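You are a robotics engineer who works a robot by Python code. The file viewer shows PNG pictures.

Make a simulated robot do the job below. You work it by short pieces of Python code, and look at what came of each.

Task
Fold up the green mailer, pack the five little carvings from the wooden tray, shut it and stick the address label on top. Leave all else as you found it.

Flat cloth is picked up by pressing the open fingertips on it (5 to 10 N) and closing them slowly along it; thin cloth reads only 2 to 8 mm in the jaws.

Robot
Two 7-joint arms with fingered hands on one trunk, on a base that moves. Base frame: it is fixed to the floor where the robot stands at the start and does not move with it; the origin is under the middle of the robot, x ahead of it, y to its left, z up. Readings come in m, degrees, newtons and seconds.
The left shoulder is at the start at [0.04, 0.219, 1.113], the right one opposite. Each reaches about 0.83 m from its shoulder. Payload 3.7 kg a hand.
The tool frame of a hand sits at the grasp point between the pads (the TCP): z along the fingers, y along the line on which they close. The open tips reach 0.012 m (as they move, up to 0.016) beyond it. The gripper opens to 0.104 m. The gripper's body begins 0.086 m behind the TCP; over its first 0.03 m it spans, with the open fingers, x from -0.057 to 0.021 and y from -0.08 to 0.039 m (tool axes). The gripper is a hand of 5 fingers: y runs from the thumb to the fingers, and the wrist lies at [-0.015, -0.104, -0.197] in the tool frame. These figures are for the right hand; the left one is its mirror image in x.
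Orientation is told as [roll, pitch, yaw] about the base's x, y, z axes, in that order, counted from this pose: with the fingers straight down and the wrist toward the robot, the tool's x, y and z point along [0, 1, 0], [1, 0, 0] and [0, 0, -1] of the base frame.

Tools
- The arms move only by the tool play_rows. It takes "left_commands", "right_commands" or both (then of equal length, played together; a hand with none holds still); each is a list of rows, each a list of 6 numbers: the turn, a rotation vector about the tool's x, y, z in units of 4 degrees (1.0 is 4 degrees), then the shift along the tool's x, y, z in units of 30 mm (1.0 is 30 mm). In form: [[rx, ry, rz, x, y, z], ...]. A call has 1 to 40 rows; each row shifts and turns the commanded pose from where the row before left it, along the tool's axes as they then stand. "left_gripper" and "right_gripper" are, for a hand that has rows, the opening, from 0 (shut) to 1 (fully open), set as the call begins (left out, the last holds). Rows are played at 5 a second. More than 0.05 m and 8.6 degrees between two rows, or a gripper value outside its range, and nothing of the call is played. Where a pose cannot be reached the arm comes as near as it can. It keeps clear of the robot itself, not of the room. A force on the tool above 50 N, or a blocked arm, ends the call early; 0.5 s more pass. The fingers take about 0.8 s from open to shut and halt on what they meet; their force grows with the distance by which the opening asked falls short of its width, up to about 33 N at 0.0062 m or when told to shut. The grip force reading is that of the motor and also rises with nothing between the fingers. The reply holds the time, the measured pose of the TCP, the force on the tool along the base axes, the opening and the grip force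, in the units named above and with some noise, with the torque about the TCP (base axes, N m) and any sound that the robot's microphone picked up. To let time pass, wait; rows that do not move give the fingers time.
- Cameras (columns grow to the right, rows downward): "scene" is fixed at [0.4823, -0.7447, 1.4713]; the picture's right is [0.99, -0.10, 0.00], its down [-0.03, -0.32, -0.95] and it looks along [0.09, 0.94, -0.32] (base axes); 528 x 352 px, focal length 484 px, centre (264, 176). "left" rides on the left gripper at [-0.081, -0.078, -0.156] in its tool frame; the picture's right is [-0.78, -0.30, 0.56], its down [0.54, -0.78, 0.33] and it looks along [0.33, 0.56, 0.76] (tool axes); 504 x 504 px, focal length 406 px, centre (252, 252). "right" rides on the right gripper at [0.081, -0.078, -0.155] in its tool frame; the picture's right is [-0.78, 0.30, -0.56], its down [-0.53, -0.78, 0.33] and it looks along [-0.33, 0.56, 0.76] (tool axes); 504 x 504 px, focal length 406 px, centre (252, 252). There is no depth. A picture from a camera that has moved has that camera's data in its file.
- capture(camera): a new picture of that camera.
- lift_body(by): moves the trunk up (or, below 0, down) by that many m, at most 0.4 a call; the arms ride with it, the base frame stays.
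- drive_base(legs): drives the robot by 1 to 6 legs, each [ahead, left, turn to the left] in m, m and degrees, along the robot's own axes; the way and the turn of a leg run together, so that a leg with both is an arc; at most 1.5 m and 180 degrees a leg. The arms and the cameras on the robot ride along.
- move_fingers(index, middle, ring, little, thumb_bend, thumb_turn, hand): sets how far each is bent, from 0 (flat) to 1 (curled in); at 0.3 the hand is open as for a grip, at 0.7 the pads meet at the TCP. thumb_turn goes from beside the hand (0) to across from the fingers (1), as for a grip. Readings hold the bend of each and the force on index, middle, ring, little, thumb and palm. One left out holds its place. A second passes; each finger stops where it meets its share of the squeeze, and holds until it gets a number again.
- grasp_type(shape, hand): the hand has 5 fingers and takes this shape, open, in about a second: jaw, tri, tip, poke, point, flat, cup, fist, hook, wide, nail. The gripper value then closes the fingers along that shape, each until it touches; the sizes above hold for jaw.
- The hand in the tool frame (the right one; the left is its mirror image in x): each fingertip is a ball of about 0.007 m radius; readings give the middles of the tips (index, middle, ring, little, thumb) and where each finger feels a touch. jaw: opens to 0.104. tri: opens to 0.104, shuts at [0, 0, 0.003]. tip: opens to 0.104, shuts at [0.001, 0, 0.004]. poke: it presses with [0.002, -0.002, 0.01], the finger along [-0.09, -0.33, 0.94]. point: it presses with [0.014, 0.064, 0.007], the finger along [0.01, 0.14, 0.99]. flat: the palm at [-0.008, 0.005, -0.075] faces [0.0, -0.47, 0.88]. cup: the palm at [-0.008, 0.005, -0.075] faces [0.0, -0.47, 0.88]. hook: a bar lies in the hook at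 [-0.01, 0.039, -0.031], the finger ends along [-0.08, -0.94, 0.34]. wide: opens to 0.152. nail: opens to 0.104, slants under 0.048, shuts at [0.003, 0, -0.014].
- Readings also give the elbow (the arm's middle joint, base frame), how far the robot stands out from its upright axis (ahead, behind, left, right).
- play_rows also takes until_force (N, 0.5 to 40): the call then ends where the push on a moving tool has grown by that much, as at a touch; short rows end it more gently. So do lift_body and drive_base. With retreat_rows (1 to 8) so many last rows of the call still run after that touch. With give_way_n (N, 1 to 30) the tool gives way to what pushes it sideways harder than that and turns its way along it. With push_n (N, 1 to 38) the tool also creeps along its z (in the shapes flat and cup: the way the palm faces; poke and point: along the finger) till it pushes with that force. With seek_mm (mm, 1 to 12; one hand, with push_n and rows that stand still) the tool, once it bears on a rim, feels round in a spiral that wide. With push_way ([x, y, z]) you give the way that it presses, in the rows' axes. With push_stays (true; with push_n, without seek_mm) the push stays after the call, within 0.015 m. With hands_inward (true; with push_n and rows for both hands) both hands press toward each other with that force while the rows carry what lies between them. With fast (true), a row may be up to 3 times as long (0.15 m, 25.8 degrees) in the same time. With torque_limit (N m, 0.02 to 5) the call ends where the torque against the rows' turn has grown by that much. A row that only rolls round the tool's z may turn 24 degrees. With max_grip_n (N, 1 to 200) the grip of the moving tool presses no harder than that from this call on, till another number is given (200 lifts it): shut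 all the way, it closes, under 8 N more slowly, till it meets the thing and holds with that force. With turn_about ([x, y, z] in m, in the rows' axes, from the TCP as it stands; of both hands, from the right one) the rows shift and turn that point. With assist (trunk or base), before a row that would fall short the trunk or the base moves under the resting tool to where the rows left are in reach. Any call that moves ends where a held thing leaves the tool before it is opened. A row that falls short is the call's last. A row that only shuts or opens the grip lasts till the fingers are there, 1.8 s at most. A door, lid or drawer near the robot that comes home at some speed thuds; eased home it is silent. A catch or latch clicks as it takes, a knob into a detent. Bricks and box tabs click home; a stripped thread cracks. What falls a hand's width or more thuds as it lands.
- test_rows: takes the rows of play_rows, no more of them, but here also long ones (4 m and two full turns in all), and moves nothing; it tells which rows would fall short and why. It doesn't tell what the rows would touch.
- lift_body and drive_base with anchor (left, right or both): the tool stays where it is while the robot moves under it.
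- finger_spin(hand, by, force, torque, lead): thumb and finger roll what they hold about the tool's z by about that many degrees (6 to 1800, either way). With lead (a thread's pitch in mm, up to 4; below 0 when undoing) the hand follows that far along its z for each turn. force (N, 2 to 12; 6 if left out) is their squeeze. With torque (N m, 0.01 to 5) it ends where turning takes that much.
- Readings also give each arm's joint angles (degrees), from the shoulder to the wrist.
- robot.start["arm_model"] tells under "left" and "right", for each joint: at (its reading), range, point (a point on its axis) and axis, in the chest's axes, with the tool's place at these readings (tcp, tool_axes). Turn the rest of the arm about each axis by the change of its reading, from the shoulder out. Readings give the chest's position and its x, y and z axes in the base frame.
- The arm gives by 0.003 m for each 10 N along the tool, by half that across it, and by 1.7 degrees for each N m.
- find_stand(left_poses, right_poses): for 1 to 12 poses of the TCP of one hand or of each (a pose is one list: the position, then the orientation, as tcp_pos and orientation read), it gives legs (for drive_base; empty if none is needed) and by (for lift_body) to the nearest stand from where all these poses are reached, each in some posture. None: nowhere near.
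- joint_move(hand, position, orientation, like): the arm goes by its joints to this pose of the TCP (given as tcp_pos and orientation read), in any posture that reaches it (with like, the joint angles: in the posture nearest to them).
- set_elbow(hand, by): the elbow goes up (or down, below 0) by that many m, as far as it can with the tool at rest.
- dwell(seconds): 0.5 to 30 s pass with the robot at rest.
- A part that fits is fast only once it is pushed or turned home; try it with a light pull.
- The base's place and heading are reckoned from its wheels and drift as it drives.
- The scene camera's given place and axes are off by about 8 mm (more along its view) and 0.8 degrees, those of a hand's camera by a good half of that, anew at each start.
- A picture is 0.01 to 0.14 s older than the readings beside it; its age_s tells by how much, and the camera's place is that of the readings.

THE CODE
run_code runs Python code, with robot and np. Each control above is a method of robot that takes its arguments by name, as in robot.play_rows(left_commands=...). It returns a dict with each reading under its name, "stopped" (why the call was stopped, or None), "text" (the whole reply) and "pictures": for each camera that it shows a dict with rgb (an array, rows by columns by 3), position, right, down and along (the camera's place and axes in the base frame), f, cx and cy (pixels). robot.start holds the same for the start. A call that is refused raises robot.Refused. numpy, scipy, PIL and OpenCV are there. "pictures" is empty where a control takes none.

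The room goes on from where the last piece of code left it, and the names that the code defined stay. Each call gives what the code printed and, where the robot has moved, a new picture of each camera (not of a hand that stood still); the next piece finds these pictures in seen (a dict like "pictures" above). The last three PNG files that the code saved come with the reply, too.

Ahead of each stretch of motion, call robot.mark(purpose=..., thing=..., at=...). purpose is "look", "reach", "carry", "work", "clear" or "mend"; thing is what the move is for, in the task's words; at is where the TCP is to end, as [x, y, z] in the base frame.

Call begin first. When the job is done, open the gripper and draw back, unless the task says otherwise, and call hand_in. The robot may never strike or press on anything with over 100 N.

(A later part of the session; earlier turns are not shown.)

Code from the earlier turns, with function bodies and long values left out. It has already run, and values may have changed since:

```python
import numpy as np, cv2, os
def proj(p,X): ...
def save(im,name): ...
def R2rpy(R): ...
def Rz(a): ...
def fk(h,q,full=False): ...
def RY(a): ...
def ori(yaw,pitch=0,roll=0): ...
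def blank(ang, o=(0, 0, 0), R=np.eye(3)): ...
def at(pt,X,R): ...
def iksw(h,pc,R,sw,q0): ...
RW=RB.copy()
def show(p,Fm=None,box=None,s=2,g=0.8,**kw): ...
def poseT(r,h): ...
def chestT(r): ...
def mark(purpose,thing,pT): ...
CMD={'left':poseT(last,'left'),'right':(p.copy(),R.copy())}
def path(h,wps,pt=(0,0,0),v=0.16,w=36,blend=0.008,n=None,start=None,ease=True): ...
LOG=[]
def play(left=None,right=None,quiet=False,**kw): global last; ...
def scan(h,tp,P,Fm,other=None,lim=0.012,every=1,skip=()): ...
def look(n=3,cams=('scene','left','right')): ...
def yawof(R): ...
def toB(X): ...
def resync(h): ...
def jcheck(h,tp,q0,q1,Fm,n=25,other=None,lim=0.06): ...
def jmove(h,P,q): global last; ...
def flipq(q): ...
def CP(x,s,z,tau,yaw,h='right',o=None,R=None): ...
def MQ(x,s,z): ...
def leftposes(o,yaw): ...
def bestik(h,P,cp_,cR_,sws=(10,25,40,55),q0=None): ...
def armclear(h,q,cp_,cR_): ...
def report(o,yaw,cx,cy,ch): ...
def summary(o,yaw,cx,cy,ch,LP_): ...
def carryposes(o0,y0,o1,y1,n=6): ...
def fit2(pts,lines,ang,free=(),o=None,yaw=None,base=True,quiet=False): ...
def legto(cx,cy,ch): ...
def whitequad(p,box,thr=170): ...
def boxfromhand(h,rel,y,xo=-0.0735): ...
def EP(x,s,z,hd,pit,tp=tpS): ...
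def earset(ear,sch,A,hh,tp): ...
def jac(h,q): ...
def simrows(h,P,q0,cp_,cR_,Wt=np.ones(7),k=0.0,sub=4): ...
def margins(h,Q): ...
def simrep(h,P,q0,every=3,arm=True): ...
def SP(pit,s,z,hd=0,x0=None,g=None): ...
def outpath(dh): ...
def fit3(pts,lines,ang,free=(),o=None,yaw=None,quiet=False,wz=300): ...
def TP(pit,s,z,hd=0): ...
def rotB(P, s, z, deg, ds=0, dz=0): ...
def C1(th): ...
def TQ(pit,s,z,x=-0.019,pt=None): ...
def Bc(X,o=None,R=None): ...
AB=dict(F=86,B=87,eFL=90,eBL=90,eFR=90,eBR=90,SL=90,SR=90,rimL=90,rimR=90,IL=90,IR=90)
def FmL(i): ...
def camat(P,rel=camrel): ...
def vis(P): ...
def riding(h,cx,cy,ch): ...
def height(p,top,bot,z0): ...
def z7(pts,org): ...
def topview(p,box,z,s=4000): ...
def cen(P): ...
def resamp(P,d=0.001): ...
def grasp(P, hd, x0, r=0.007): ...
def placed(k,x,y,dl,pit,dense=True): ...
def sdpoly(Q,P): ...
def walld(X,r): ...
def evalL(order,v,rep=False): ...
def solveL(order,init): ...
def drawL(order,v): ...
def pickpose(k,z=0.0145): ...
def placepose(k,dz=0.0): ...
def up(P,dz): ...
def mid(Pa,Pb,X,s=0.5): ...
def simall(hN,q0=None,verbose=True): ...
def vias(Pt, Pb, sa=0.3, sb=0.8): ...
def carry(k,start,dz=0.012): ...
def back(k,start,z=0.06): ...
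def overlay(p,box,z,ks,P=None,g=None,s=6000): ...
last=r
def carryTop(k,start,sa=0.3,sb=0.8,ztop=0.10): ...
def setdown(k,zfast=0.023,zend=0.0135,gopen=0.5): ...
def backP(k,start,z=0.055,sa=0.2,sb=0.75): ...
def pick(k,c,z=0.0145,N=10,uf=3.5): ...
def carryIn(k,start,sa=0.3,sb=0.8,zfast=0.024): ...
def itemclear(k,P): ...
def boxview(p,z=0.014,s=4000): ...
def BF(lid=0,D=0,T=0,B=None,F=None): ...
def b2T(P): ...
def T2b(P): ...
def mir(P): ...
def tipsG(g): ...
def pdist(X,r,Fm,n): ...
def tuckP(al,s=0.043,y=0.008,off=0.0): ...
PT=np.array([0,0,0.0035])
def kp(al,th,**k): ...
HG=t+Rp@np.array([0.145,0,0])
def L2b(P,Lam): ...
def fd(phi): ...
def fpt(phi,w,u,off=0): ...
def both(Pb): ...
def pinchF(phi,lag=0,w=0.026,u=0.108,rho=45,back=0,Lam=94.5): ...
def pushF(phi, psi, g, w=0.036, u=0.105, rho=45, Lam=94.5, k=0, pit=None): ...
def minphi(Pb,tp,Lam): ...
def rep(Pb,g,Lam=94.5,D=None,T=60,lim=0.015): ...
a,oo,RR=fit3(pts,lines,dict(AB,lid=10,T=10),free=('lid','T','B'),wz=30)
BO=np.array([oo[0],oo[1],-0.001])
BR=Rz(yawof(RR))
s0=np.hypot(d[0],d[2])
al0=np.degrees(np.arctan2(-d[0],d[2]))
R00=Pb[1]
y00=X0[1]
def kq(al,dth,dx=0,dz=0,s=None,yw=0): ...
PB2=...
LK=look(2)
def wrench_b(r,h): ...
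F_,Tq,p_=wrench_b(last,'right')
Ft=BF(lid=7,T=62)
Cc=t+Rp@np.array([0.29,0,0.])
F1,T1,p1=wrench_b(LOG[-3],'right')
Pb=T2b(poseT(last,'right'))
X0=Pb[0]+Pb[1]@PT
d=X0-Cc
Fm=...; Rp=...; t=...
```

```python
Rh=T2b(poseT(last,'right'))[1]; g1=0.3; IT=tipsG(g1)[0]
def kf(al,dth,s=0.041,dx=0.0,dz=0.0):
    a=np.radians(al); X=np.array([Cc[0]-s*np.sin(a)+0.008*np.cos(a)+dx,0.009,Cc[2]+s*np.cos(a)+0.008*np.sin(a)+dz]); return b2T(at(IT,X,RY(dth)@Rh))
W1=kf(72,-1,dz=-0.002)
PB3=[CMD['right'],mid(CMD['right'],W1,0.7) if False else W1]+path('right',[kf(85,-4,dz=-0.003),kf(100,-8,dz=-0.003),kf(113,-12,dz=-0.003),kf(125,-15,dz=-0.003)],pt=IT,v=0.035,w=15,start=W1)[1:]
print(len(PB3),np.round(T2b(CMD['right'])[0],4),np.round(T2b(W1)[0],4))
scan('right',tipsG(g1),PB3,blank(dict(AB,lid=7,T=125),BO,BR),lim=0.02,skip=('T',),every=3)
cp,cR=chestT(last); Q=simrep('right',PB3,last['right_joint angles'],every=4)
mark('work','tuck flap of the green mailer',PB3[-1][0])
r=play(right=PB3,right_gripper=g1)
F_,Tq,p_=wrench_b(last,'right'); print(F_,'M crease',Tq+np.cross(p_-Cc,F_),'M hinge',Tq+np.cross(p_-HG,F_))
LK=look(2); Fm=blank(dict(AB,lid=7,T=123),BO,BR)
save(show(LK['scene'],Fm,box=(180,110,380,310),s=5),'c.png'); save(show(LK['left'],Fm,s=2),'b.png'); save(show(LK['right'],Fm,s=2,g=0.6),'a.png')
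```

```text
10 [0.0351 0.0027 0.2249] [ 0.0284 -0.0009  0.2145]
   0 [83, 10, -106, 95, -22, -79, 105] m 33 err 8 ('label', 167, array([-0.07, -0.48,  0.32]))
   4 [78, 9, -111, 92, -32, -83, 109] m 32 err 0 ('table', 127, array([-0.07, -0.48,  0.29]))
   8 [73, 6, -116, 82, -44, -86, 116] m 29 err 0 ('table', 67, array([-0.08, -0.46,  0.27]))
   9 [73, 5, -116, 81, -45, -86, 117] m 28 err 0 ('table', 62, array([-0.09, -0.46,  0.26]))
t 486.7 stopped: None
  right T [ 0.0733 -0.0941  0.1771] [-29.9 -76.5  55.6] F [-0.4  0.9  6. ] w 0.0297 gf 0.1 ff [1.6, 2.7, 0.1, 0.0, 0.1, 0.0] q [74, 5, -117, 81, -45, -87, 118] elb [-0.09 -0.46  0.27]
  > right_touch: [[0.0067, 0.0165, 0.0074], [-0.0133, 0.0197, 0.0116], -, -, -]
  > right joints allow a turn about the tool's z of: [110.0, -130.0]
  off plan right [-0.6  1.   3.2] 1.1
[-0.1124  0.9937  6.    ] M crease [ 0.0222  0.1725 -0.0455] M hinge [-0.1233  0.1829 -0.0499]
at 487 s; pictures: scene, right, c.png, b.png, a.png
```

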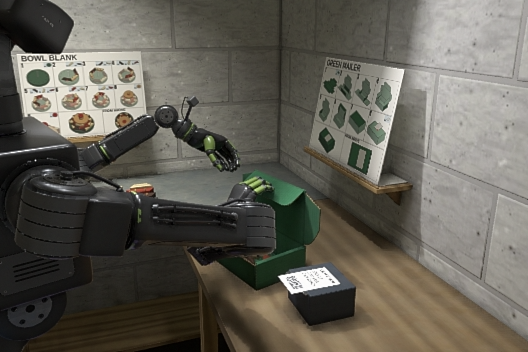

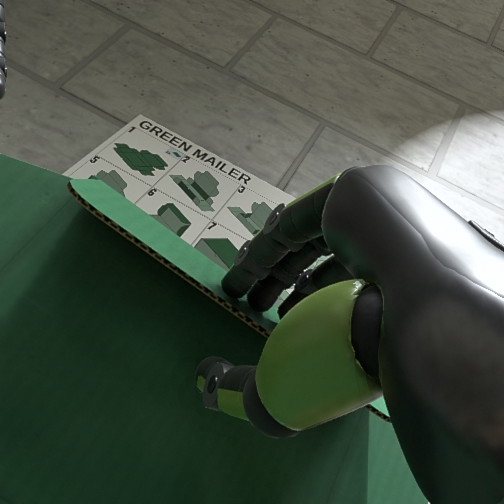

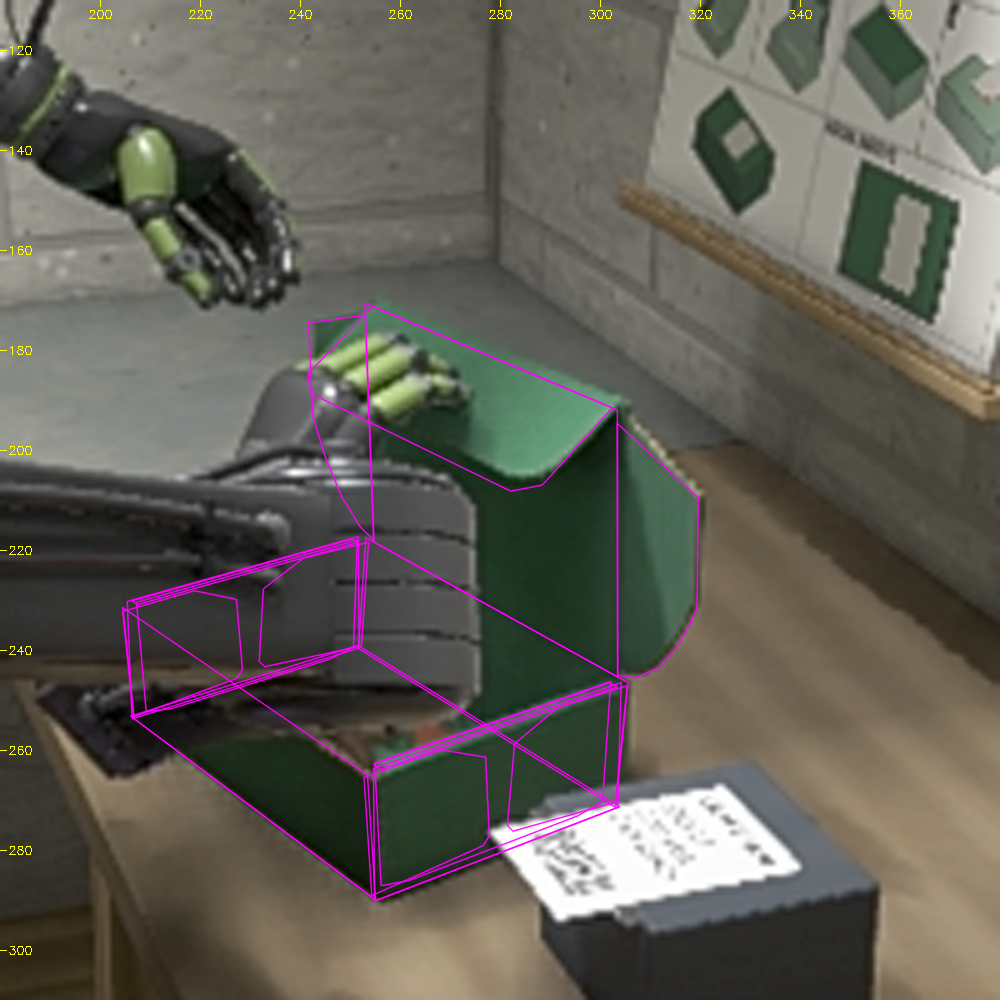

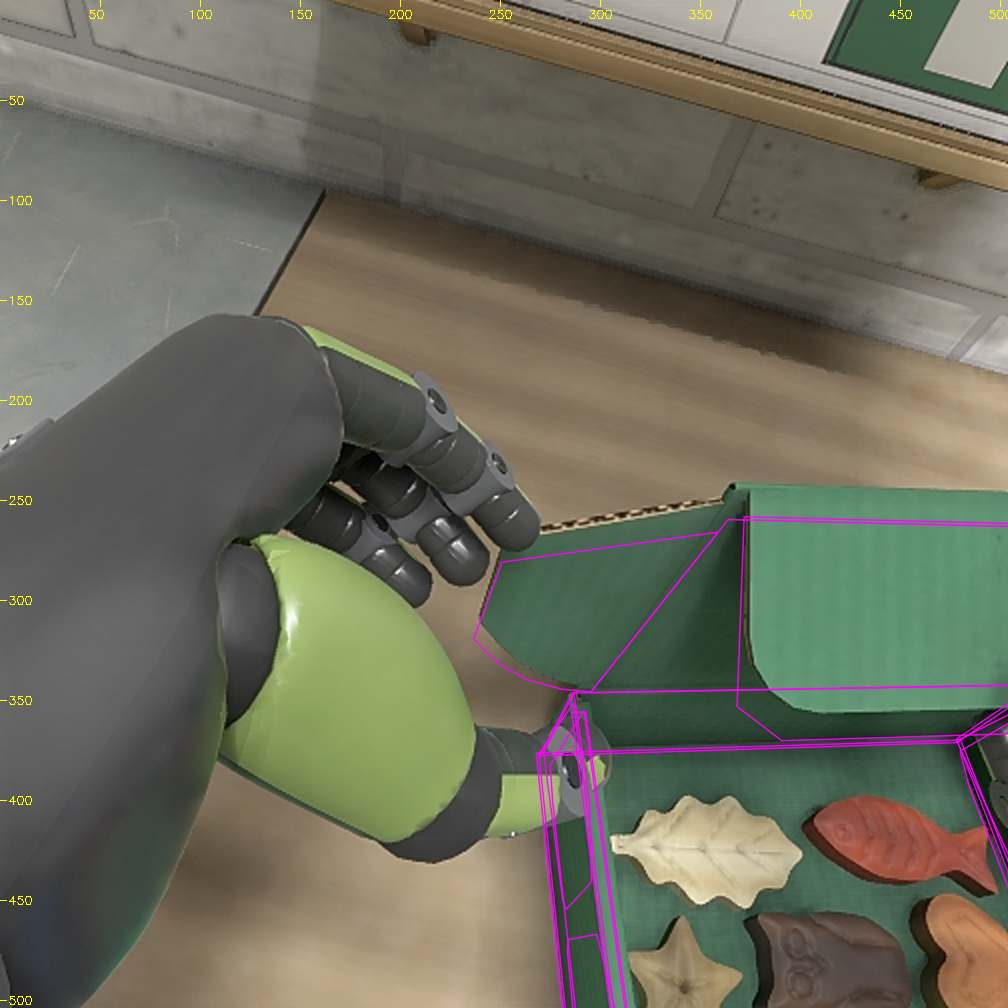

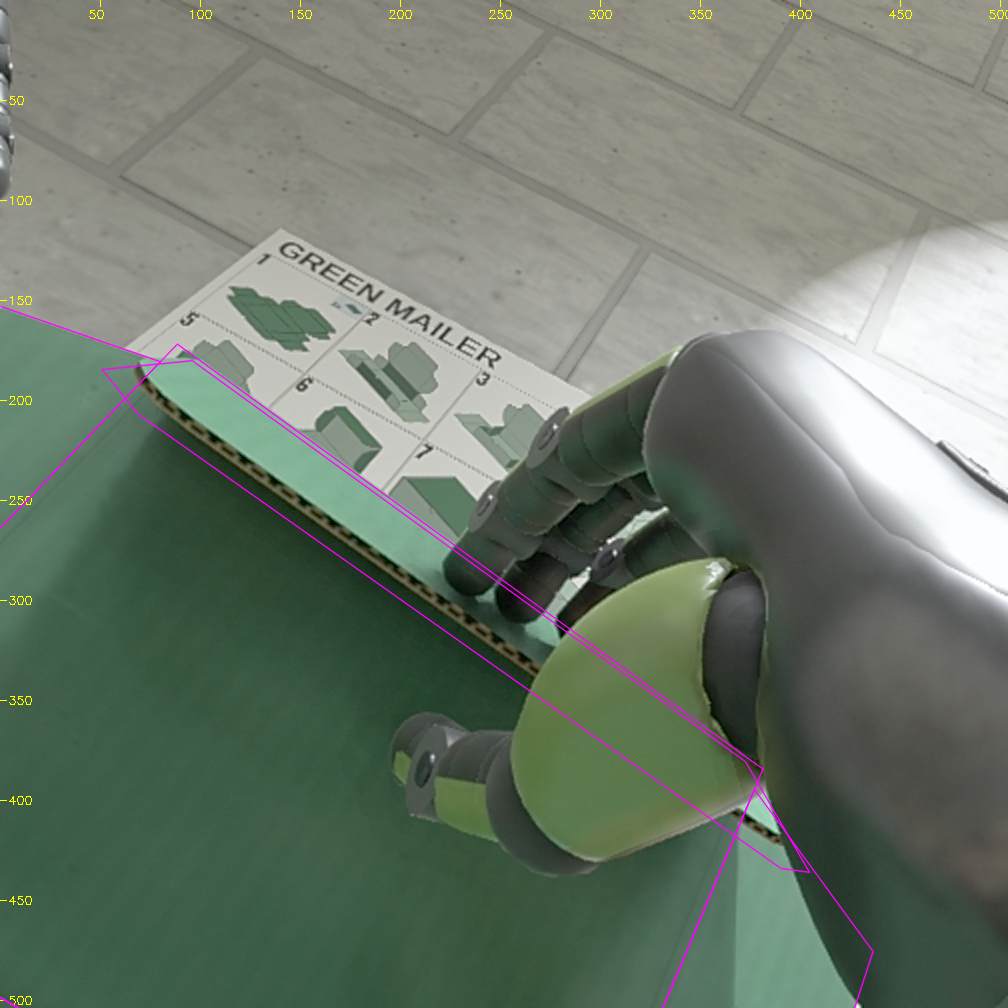

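```python
Wb=[kf(105,-9,dx=0.001),kf(85,-2,dx=0.002),kf(68,4,dx=0.002),kf(52,9,dx=0.002)]
Pe=T2b(Wb[-1]); Wout=b2T((Pe[0]+np.array([-0.045,-0.03,0.035]),Rz(-8)@RY(8)@Pe[1]))
PB4=path('right',Wb+[Wout],pt=IT,v=0.07,w=25,blend=0.004)
print(len(PB4)); scan('right',tipsG(g1),PB4[-8:],blank(dict(AB,lid=5,T=62),BO,BR),lim=0.01)
mark('clear','tuck flap of the green mailer',Wout[0])
r=play(right=PB4)
LK=look(2); Fm=blank(dict(AB,lid=4,T=62),BO,BR)
save(show(LK['scene'],Fm,box=(180,110,380,310),s=5),'c.png'); save(show(LK['left'],Fm,s=2),'b.png'); save(show(LK['right'],Fm,s=2,g=0.6),'a.png')
```

```text
13
   row 0 T:index -6 
   row 1 T:index 4 
   row 2 T:index 8 
t 490.3 stopped: None
  right T [ 0.046  -0.1343  0.2638] [ -0.6 -46.8  21.1] F [-0.4 -0.2  0.2] w 0.0306 gf 0.1 ff [0.1, 0.0, 0.1, 0.0, 0.0, 0.0] q [89, 14, -96, 109, 4, -91, 96] elb [-0.06 -0.5   0.36]
  > right joints allow a turn about the tool's z of: [80.0, -100.0]
  off plan right [ 1.9  0.8 -1.3] 1.2
at 490 s; pictures: scene, right, c.png, b.png, a.png
```

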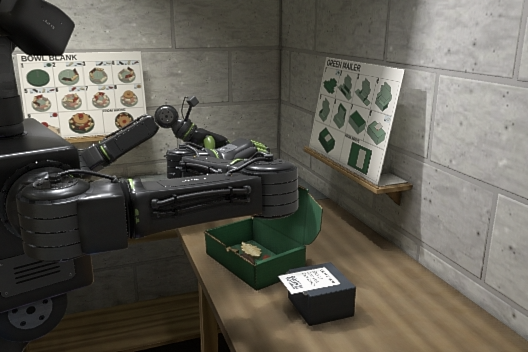

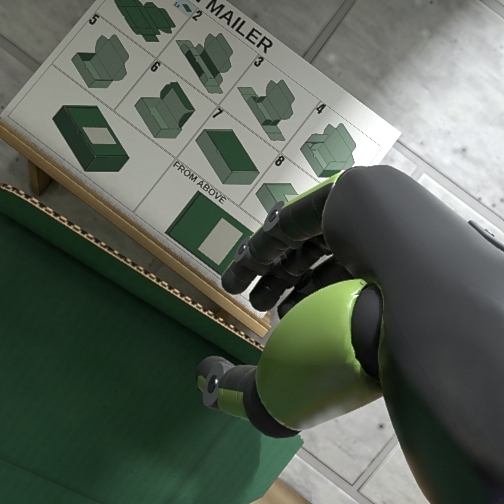

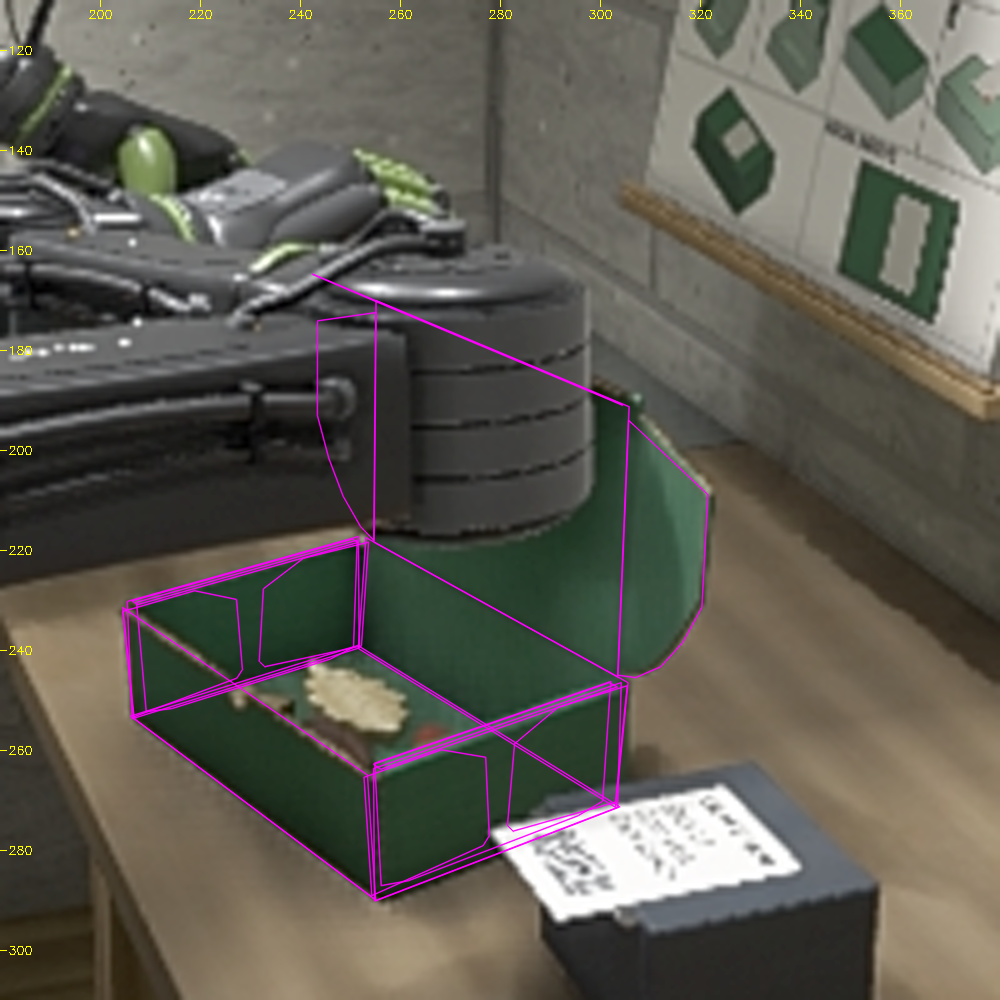

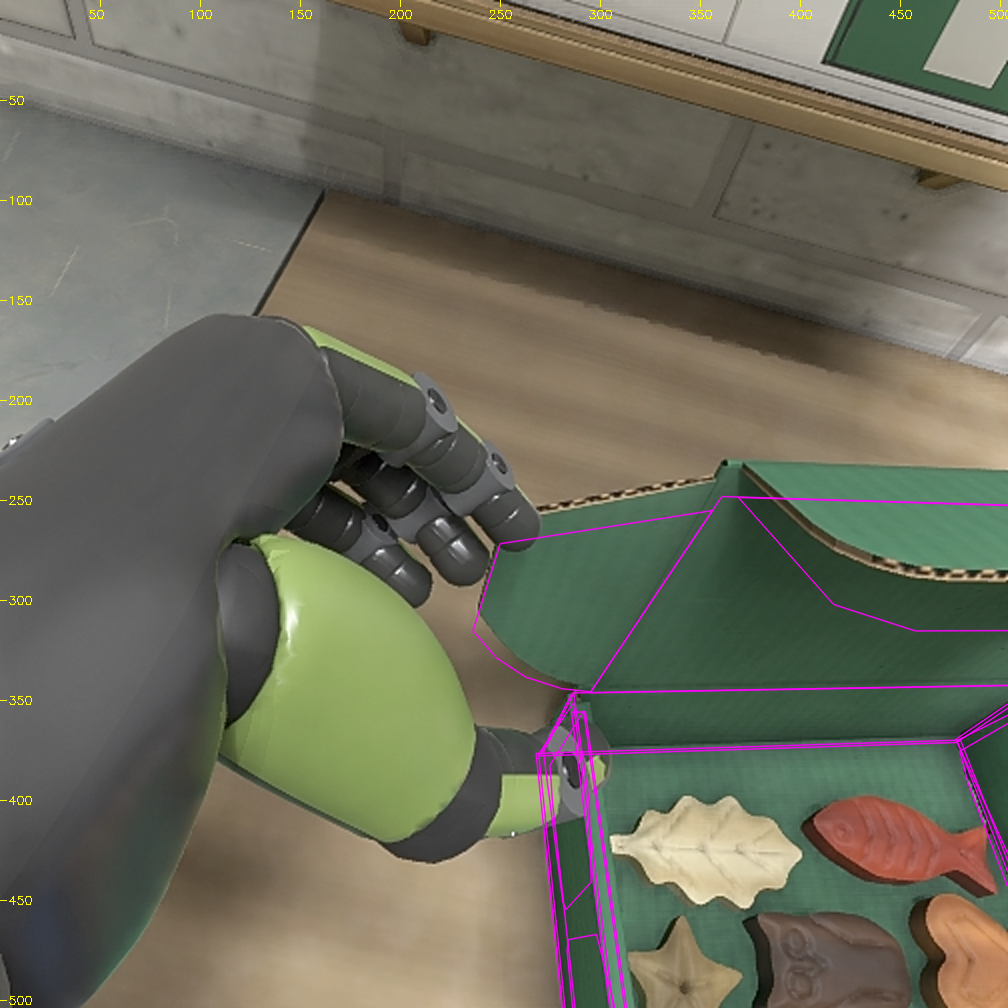

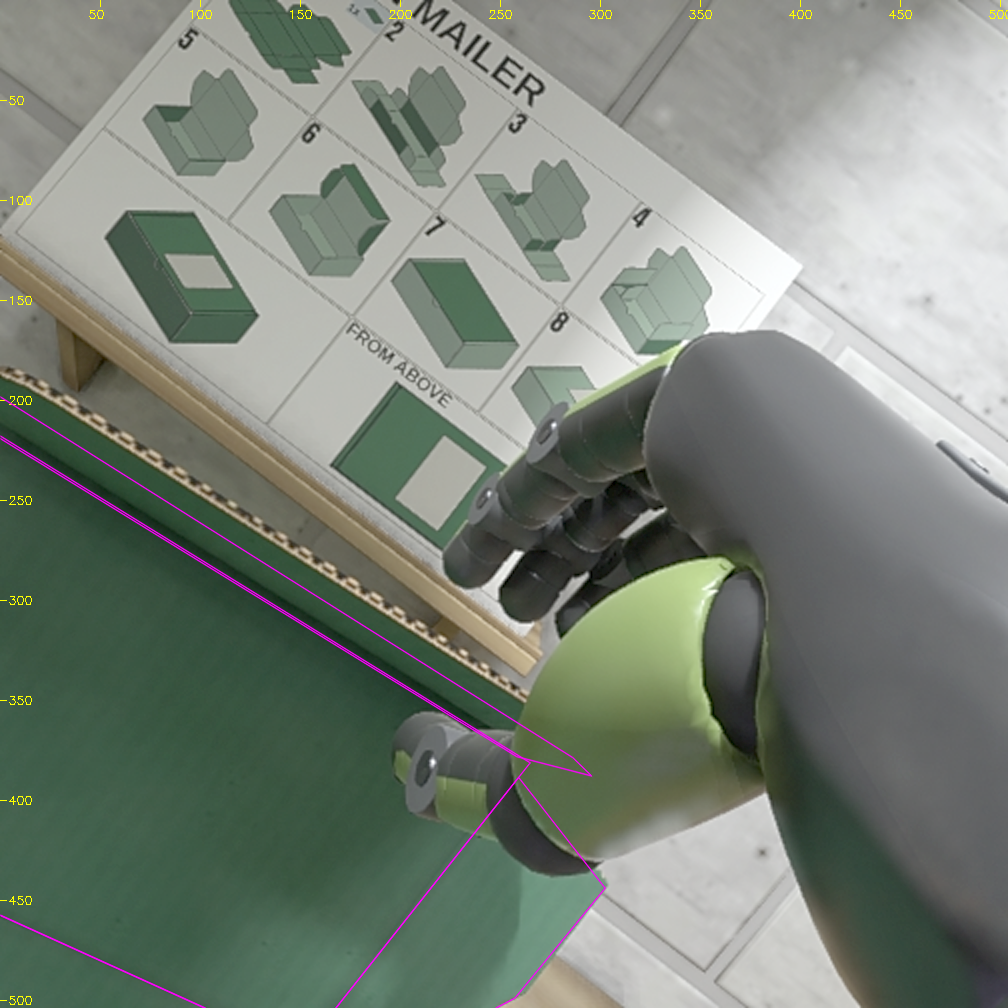

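```python
S=LK['scene']; Lc_=LK['left']; Rc_=LK['right']
save(show(Lc_,None,box=(230,210,504,420),s=5),'b.png'); save(show(Rc_,None,box=(0,300,330,504),s=4,g=0.55),'a.png')
pts=[(S,'F',(-0.144,0.1155),(205.0,231.4)),(S,'F',(-0.144,-0.1155),(254.4,264.4)),(S,'F',(-0.076,-0.1155),(256.0,289.5)),(S,'F',(-0.076,0.1155),(206.3,253)),
     (S,'DR',(0.263,-0.166),(321.5,207.5)),
     (Lc_,'DL',(0.283,0.1075),(357.5,240)),(Lc_,'DL',(0.205,0.166),(239,305)),(Lc_,'B',(0.076,-0.1095),(478,369)),(Lc_,'B',(0.145,0.1155),(284,344)),(Rc_,'DR',(0.263,-0.166),(303,443))]
lines=[(Lc_,'B',(0.145,-0.1),(0.145,0.1),[(330,342),(480,341)]),(Rc_,'T',(0.353,-0.08),(0.353,0.08),[(60,215),(240,333)]),(Rc_,'lid',(0.29,-0.1),(0.29,0.1),[(50,243),(220,349)]),(Lc_,'T',(0.353,-0.08),(0.353,0.08),[(470,287),(500,287)]),
       (Lc_,'DL',(0.283,0.1075),(0.263,0.166),[(280,252.5)]),(Rc_,'DR',(0.205,-0.166),(0.263,-0.166),[(270,486)])]
a,oo,RR=fit3(pts,lines,dict(AB,lid=2,T=60),free=('lid','T','B'),wz=30)
Fm=blank(a,oo,RR)
save(show(LK['left'],Fm,box=(230,210,504,420),s=5),'c.png')
```

```text
fit o [ 0.0461 -0.1028 -0.0003] yaw,pitch,roll [15.1  0.1 -0. ] {'lid': -0.3, 'T': 60.3, 'B': 86.9} res [ 0.6 -0.6 -1.4  0.2 -1.4  0.1  1.5 -0.1  1.7  1.2 -1.3  1.1 -0.1  0.5 -3.1  1.   3.9 -2.   0.8 -1.3  0.2  1.5  0.2 -0.2 -1.1 -0.2 -0.4  0.4  0.4  0.3]
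at 490 s; pictures: b.png, a.png, c.png
```

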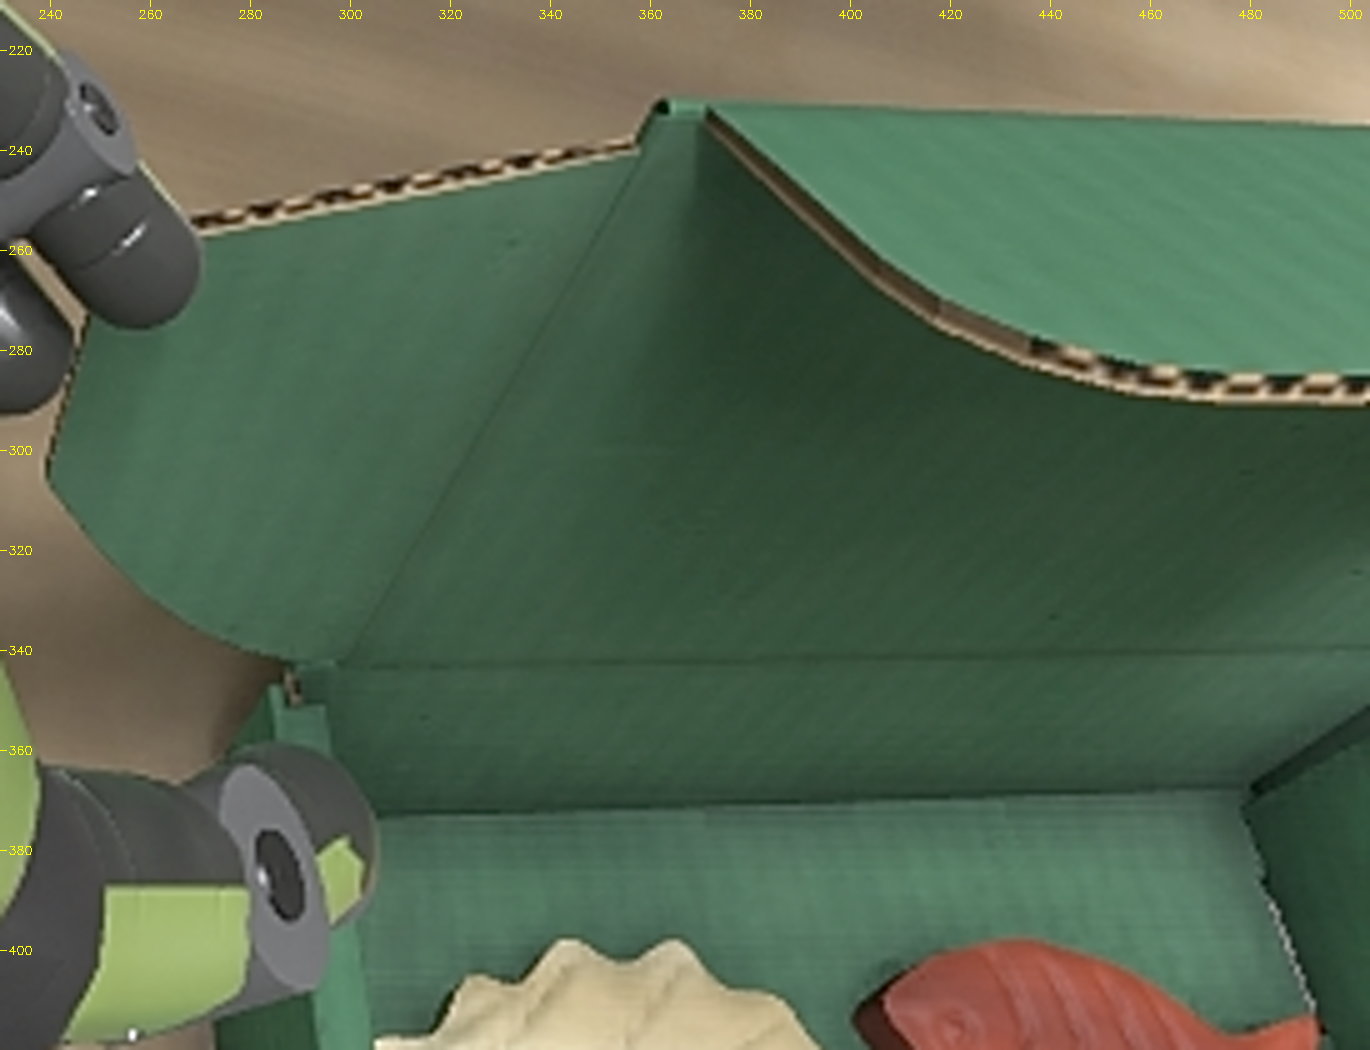

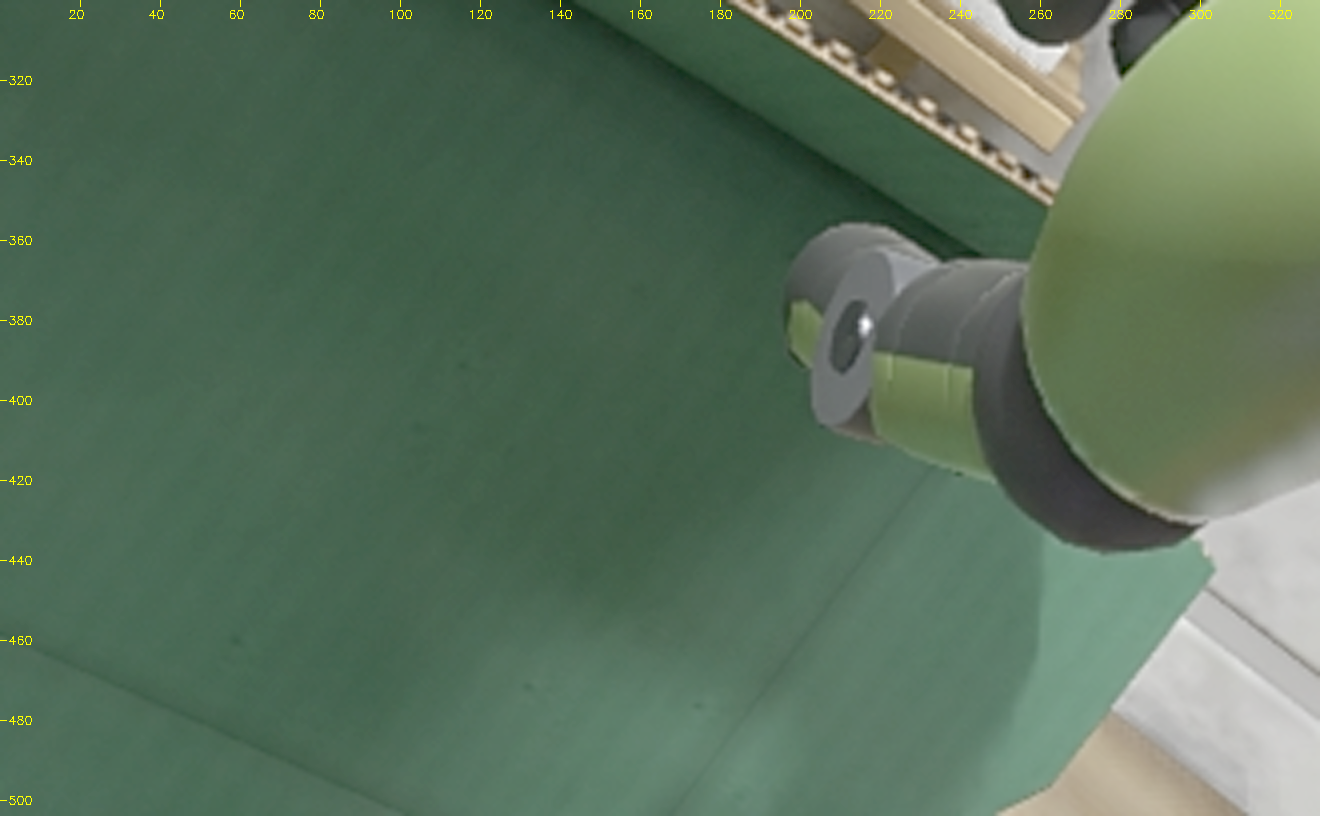

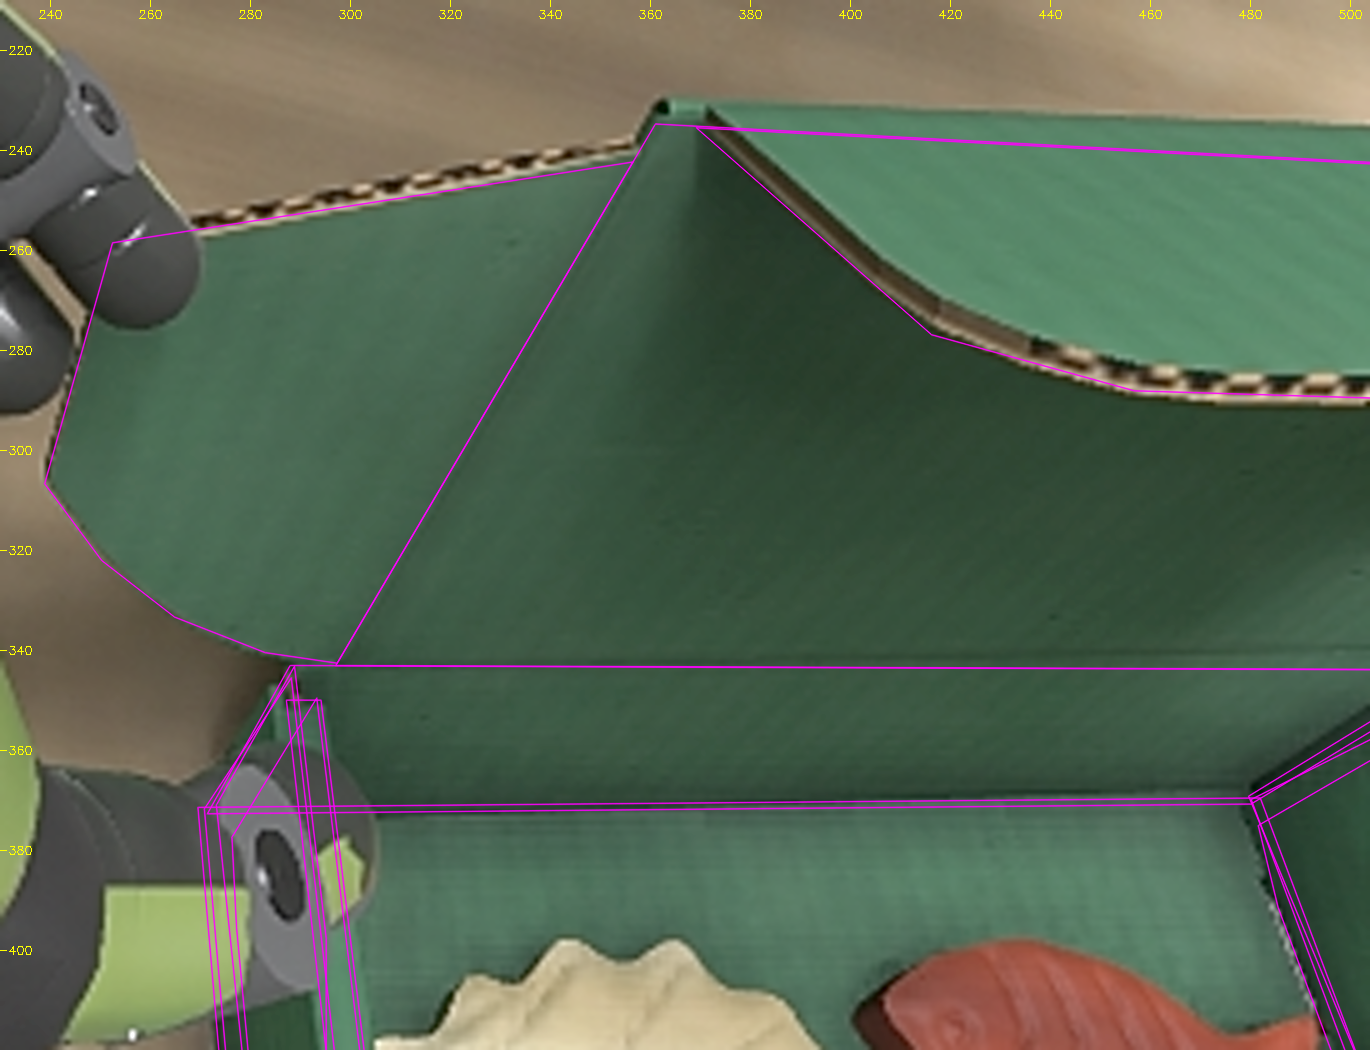

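```python
BO=np.array([0.0452,-0.1030,-0.0005]); BR=Rz(15.7); AB['B']=86.3; LAM0=93.7
F0=BF(); Rp,t=F0['lid']; HG=t+Rp@np.array([0.145,0,0]); print(HG)
FB=blank(dict(AB,T=60),BO,BR); cp,cR=chestT(last); print(cp, T2b((cp,cR))[0])
KF=[pinchF(0,back=0.055,Lam=LAM0),pinchF(0,Lam=LAM0),pinchF(20,Lam=LAM0),pinchF(40,Lam=LAM0),pinchF(55,Lam=LAM0)]+[pushF(ph,ps,0.6,Lam=LAM0) for ph,ps in ((55,-50),(70,-40),(85,-25),(100,-10),(110,0))]+[pushF(96,0,0.6,Lam=Lam,pit=pit) for Lam,pit in ((LAM0,4),(80,-3),(65,-10),(50,-15),(38,-18))]
KL=[both(k)[0] for k in KF]; KR=[both(k)[1] for k in KF]
print('left'); QL2=simrep('left',[CMD['left']]+KL,last['left_joint angles'],every=1)
q0=np.array(last['right_joint angles'])
for sw in (25,35):
    q,c,mg=iksw('right',cR.T@(KR[0][0]-cp),cR.T@KR[0][1],sw,np.array([50,40,-30,80,-70,-60,-40.]))
    print('sw',sw,np.round(q),c,mg, jcheck('right',tipsG(0.3),q0,q,FB,other=(tipsG(0.42)*[-1,1,1],CMD['left'])))
    Qs=simrows('right',KR,q,cp,cR); 
    for i in (0,1,4,5,9,12,14): print('    ',i,np.round(Qs[i]).astype(int).tolist(),round(margins('right',Qs)[i]),armclear('right',Qs[i],cp,cR))
    for s in np.linspace(0,1,7):
        X,T_=fk('right',q0+(q-q0)*s); print('      ',np.round(T2b((cp+cR@X,cR@T_))[0],3),np.round(R2rpy(BR.T@cR@T_)))
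```

```text
[0.0805 0.     0.0679]
[-0.4765 -0.3383  0.3611] [-0.5659 -0.0853  0.3606]
left
   0 [50, 46, -26, 88, 71, -67, 48] m 48 err 4 ('parts', 178, array([-0.39,  0.15,  0.23]))
   1 [65, 34, -29, 55, 81, -72, 17] m 43 err 0 ('parts', 223, array([-0.31,  0.12,  0.26]))
   2 [59, 32, -30, 61, 78, -67, 21] m 48 err 0 ('parts', 208, array([-0.32,  0.11,  0.24]))
   3 [51, 38, -33, 83, 57, -61, 58] m 54 err 0 ('parts', 182, array([-0.35,  0.12,  0.21]))
   4 [48, 36, -35, 96, 31, -71, 89] m 44 err 0 ('parts', 177, array([-0.36,  0.11,  0.2 ]))
   5 [49, 31, -38, 100, 16, -84, 104] m 31 err 0 ('parts', 187, array([-0.34,  0.09,  0.19]))
   6 [45, 34, -37, 108, 19, -84, 103] m 31 err 0 ('parts', 175, array([-0.36,  0.1 ,  0.18]))
   7 [43, 39, -35, 109, 28, -76, 95] m 35 err 0 ('parts', 166, array([-0.38,  0.12,  0.19]))
   8 [43, 44, -33, 105, 46, -65, 78] m 39 err 0 ('parts', 163, array([-0.4 ,  0.13,  0.2 ]))
   9 [46, 45, -33, 96, 66, -60, 55] m 48 err 0 ('parts', 167, array([-0.4 ,  0.14,  0.21]))
   10 [48, 44, -33, 88, 79, -62, 37] m 53 err 0 ('parts', 173, array([-0.38,  0.14,  0.22]))
   11 [48, 44, -32, 87, 80, -63, 36] m 52 err 0 ('parts', 173, array([-0.38,  0.14,  0.22]))
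   12 [38, 49, -29, 96, 78, -53, 35] m 48 err 0 ('parts', 157, array([-0.43,  0.15,  0.2 ]))
   13 [28, 52, -26, 103, 77, -42, 32] m 41 err 0 ('parts', 147, array([-0.47,  0.15,  0.19]))
   14 [19, 53, -24, 106, 76, -33, 26] m 38 err 0 ('parts', 143, array([-0.5 ,  0.14,  0.18]))
   15 [14, 53, -24, 106, 78, -27, 20] m 38 err 0 ('parts', 142, array([-0.51,  0.14,  0.17]))
   15 [14, 53, -24, 106, 78, -27, 20] m 38 err 0 ('parts', 142, array([-0.51,  0.14,  0.17]))
sw 25 [ 57.  17. -19.  72.  54. -75.  37.] 1.3561730161230677e-17 39.540265162780145 (-6.0, 'T:thumb', np.float64(0.62))
     0 [57, 17, -19, 72, 54, -75, 37] 40 ('table', 154, array([-0.1 , -0.54,  0.21]))
     1 [53, 13, -22, 72, 50, -70, 38] 36 ('label', 128, array([-0.11, -0.53,  0.19]))
     4 [46, 0, -34, 92, -12, -93, 100] 22 ('table', 103, array([-0.15, -0.46,  0.15]))
     5 [42, 1, -35, 100, -10, -95, 98] 20 ('table', 92, array([-0.16, -0.47,  0.14]))
     9 [44, 16, -24, 94, 46, -74, 52] 39 ('table', 98, array([-0.14, -0.55,  0.15]))
     12 [26, 21, -24, 110, 38, -60, 48] 34 ('table', 84, array([-0.2, -0.6,  0.1]))
     14 [14, 22, -25, 113, 32, -45, 42] 31 ('table', 87, array([-0.26, -0.62,  0.08]))
       [-0.009 -0.031  0.265] [ -0. -47.   5.]
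       [ 0.014 -0.041  0.265] [  3. -37.   0.]
       [ 0.034 -0.057  0.26 ] [  8. -26.  -3.]
       [ 0.051 -0.078  0.252] [ 14. -15.  -4.]
       [ 0.066 -0.103  0.242] [22. -6. -3.]
       [ 0.079 -0.135  0.23 ] [33.  0. -1.]
       [ 0.09  -0.175  0.217] [45.  4.  0.]
sw 35 [ 59.  22. -28.  72.  61. -70.  40.] 2.6880910628640946e-18 44.70264571533454 (-4.0, 'T:middle', np.float64(0.54))
     0 [59, 22, -28, 72, 61, -70, 40] 45 ('table', 168, array([-0.09, -0.57,  0.22]))
     1 [56, 18, -31, 72, 57, -65, 42] 41 ('label', 140, array([-0.1 , -0.55,  0.2 ]))
     4 [50, 6, -41, 92, -4, -94, 108] 21 ('table', 116, array([-0.13, -0.48,  0.17]))
     5 [47, 7, -42, 100, -3, -96, 106] 19 ('table', 103, array([-0.14, -0.5 ,  0.16]))
     9 [48, 23, -34, 94, 51, -68, 58] 46 ('table', 119, array([-0.12, -0.58,  0.17]))
     12 [31, 29, -33, 110, 39, -54, 57] 34 ('table', 92, array([-0.18, -0.63,  0.13]))
     14 [19, 30, -33, 113, 28, -40, 55] 31 ('label', 92, array([-0.23, -0.65,  0.1 ]))
       [-0.009 -0.031  0.265] [ -0. -47.   5.]
       [ 0.015 -0.047  0.255] [  3. -36.   1.]
       [ 0.034 -0.064  0.243] [  7. -24.  -2.]
       [ 0.05  -0.084  0.232] [ 13. -13.  -3.]
       [ 0.063 -0.107  0.224] [22. -5. -2.]
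       [ 0.076 -0.136  0.219] [33.  1. -1.]
       [ 0.09  -0.175  0.217] [45.  4.  0.]
at 490 s; pictures: none, as the robot has not moved
```

```python
for X_,o_ in (((0.03,-0.185,0.25),(0,-12,40)),((0.045,-0.19,0.26),(0,-8,42)),((0.06,-0.2,0.265),(0,-5,42)),((0.075,-0.21,0.27),(0,0,45)),((0.085,-0.22,0.275),(0,2,45))):
    Pm=b2T((np.array(X_),ori(*o_)))
    q,c,mg=iksw('right',cR.T@(Pm[0]-cp),cR.T@Pm[1],28,np.array([50,40,-30,80,-70,-60,-40.]))
    print(X_,np.round(q),round(mg),jcheck('right',tipsG(0.3),q0,q,FB,n=40,other=(tipsG(0.42)*[-1,1,1],CMD['left'])))
```

```text
(0.03, -0.185, 0.25) [ 46.  23. -17. 100.  47. -74.  41.] 41 (-2.0, 'T:middle', np.float64(0.64))
(0.045, -0.19, 0.26) [ 51.  23. -18.  94.  52. -75.  41.] 40 (2.0, 'T:middle', np.float64(0.51))
(0.06, -0.2, 0.265) [ 55.  23. -18.  87.  54. -77.  40.] 38 (11.0, 'T:middle', np.float64(0.38))
(0.075, -0.21, 0.27) [ 59.  23. -19.  79.  59. -78.  39.] 37 (9.0, 'T:thumb', np.float64(0.49))
(0.085, -0.22, 0.275) [ 62.  23. -20.  73.  61. -79.  37.] 36 (6.0, 'T:thumb', np.float64(0.44))
at 490 s; pictures: none, as the robot has not moved
```

```python
res=[]
for x_ in (0.03,0.05,0.07):
  for y_ in (-0.2,-0.225):
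    for z_ in (0.26,0.28):
      for sw in (30,):
        Pm=b2T((np.array([x_,y_,z_]),ori(0,-4,44)))
        q,c,mg=iksw('right',cR.T@(Pm[0]-cp),cR.T@Pm[1],sw,np.array([55,23,-18,87,54,-77,40.]))
        print(x_,y_,z_,np.round(q),jcheck('right',tipsG(0.3),q0,q,FB,n=20))
```

```text
0.03 -0.2 0.26 [ 50.  26. -18.  95.  56. -77.  44.] (-3.0, 'T:middle', np.float64(0.47))
0.03 -0.2 0.28 [ 53.  26. -18.  95.  57. -79.  46.] (4.0, 'T:middle', np.float64(0.47))
0.03 -0.225 0.26 [ 50.  28. -16.  94.  59. -77.  42.] (-4.0, 'T:middle', np.float64(0.42))
0.03 -0.225 0.28 [ 53.  28. -16.  94.  60. -79.  43.] (3.0, 'T:middle', np.float64(0.42))
0.05 -0.2 0.26 [ 53.  25. -19.  89.  57. -75.  42.] (0.0, 'T:middle', np.float64(0.42))
0.05 -0.2 0.28 [ 56.  25. -19.  89.  57. -77.  43.] (8.0, 'T:middle', np.float64(0.42))
0.05 -0.225 0.26 [ 52.  27. -17.  89.  59. -76.  39.] (0.0, 'T:middle', np.float64(0.37))
0.05 -0.225 0.28 [ 55.  27. -18.  88.  60. -77.  41.] (8.0, 'T:middle', np.float64(0.37))
0.07 -0.2 0.26 [ 56.  24. -20.  84.  57. -73.  39.] (8.0, 'T:middle', np.float64(0.32))
0.07 -0.2 0.28 [ 58.  24. -21.  83.  58. -75.  40.] (13.0, 'T:thumb', np.float64(0.53))
0.07 -0.225 0.26 [ 55.  26. -19.  83.  60. -74.  37.] (8.0, 'T:middle', np.float64(0.32))
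0.07 -0.225 0.28 [ 58.  26. -19.  82.  60. -76.  38.] (14.0, 'T:middle', np.float64(0.26))
at 490 s; pictures: none, as the robot has not moved
```

```python
Pm=b2T((np.array([0.07,-0.205,0.282]),ori(0,-3,44)))
q,c,mg=iksw('right',cR.T@(Pm[0]-cp),cR.T@Pm[1],30,np.array([55,23,-18,87,54,-77,40.]))
print(np.round(q),jcheck('right',tipsG(0.3),q0,q,FB,n=30))
mark('reach','dust flaps of the green mailer',KR[1][0])
r=jmove('right',Pm,q)
LK=look(2)
save(show(LK['right'],FB,s=2,g=0.6),'a.png'); save(show(LK['scene'],FB,box=(180,110,380,310),s=5),'c.png')
```

```text
[ 59.  24. -21.  82.  59. -76.  40.] (13.0, 'T:thumb', np.float64(0.52))
t 493.7 stopped: None
  left T [0.0325 0.0711 0.2179] [-44.8   4.2  28.6] F [-0.8  0.9 -0.5] w 0.0434 gf 0.0 ff [0.0, 0.0, 0.0, 0.1, 0.0, 0.0] q [50, 46, -26, 88, 71, -66, 48] elb [-0.39  0.14  0.23]
  right T [ 0.1676 -0.2813  0.2816] [44.1 -3.1 15.6] F [-0.2 -0.3 -0.5] w 0.0306 gf 0.0 ff [0.1, 0.1, 0.1, 0.0, 0.0, 0.1] q [97, 46, -94, 83, 100, -35, 49] elb [-0.09 -0.68  0.4 ]
  off [-0.5  0.1 -0.9]
at 494 s; pictures: scene, right, a.png, c.png
```

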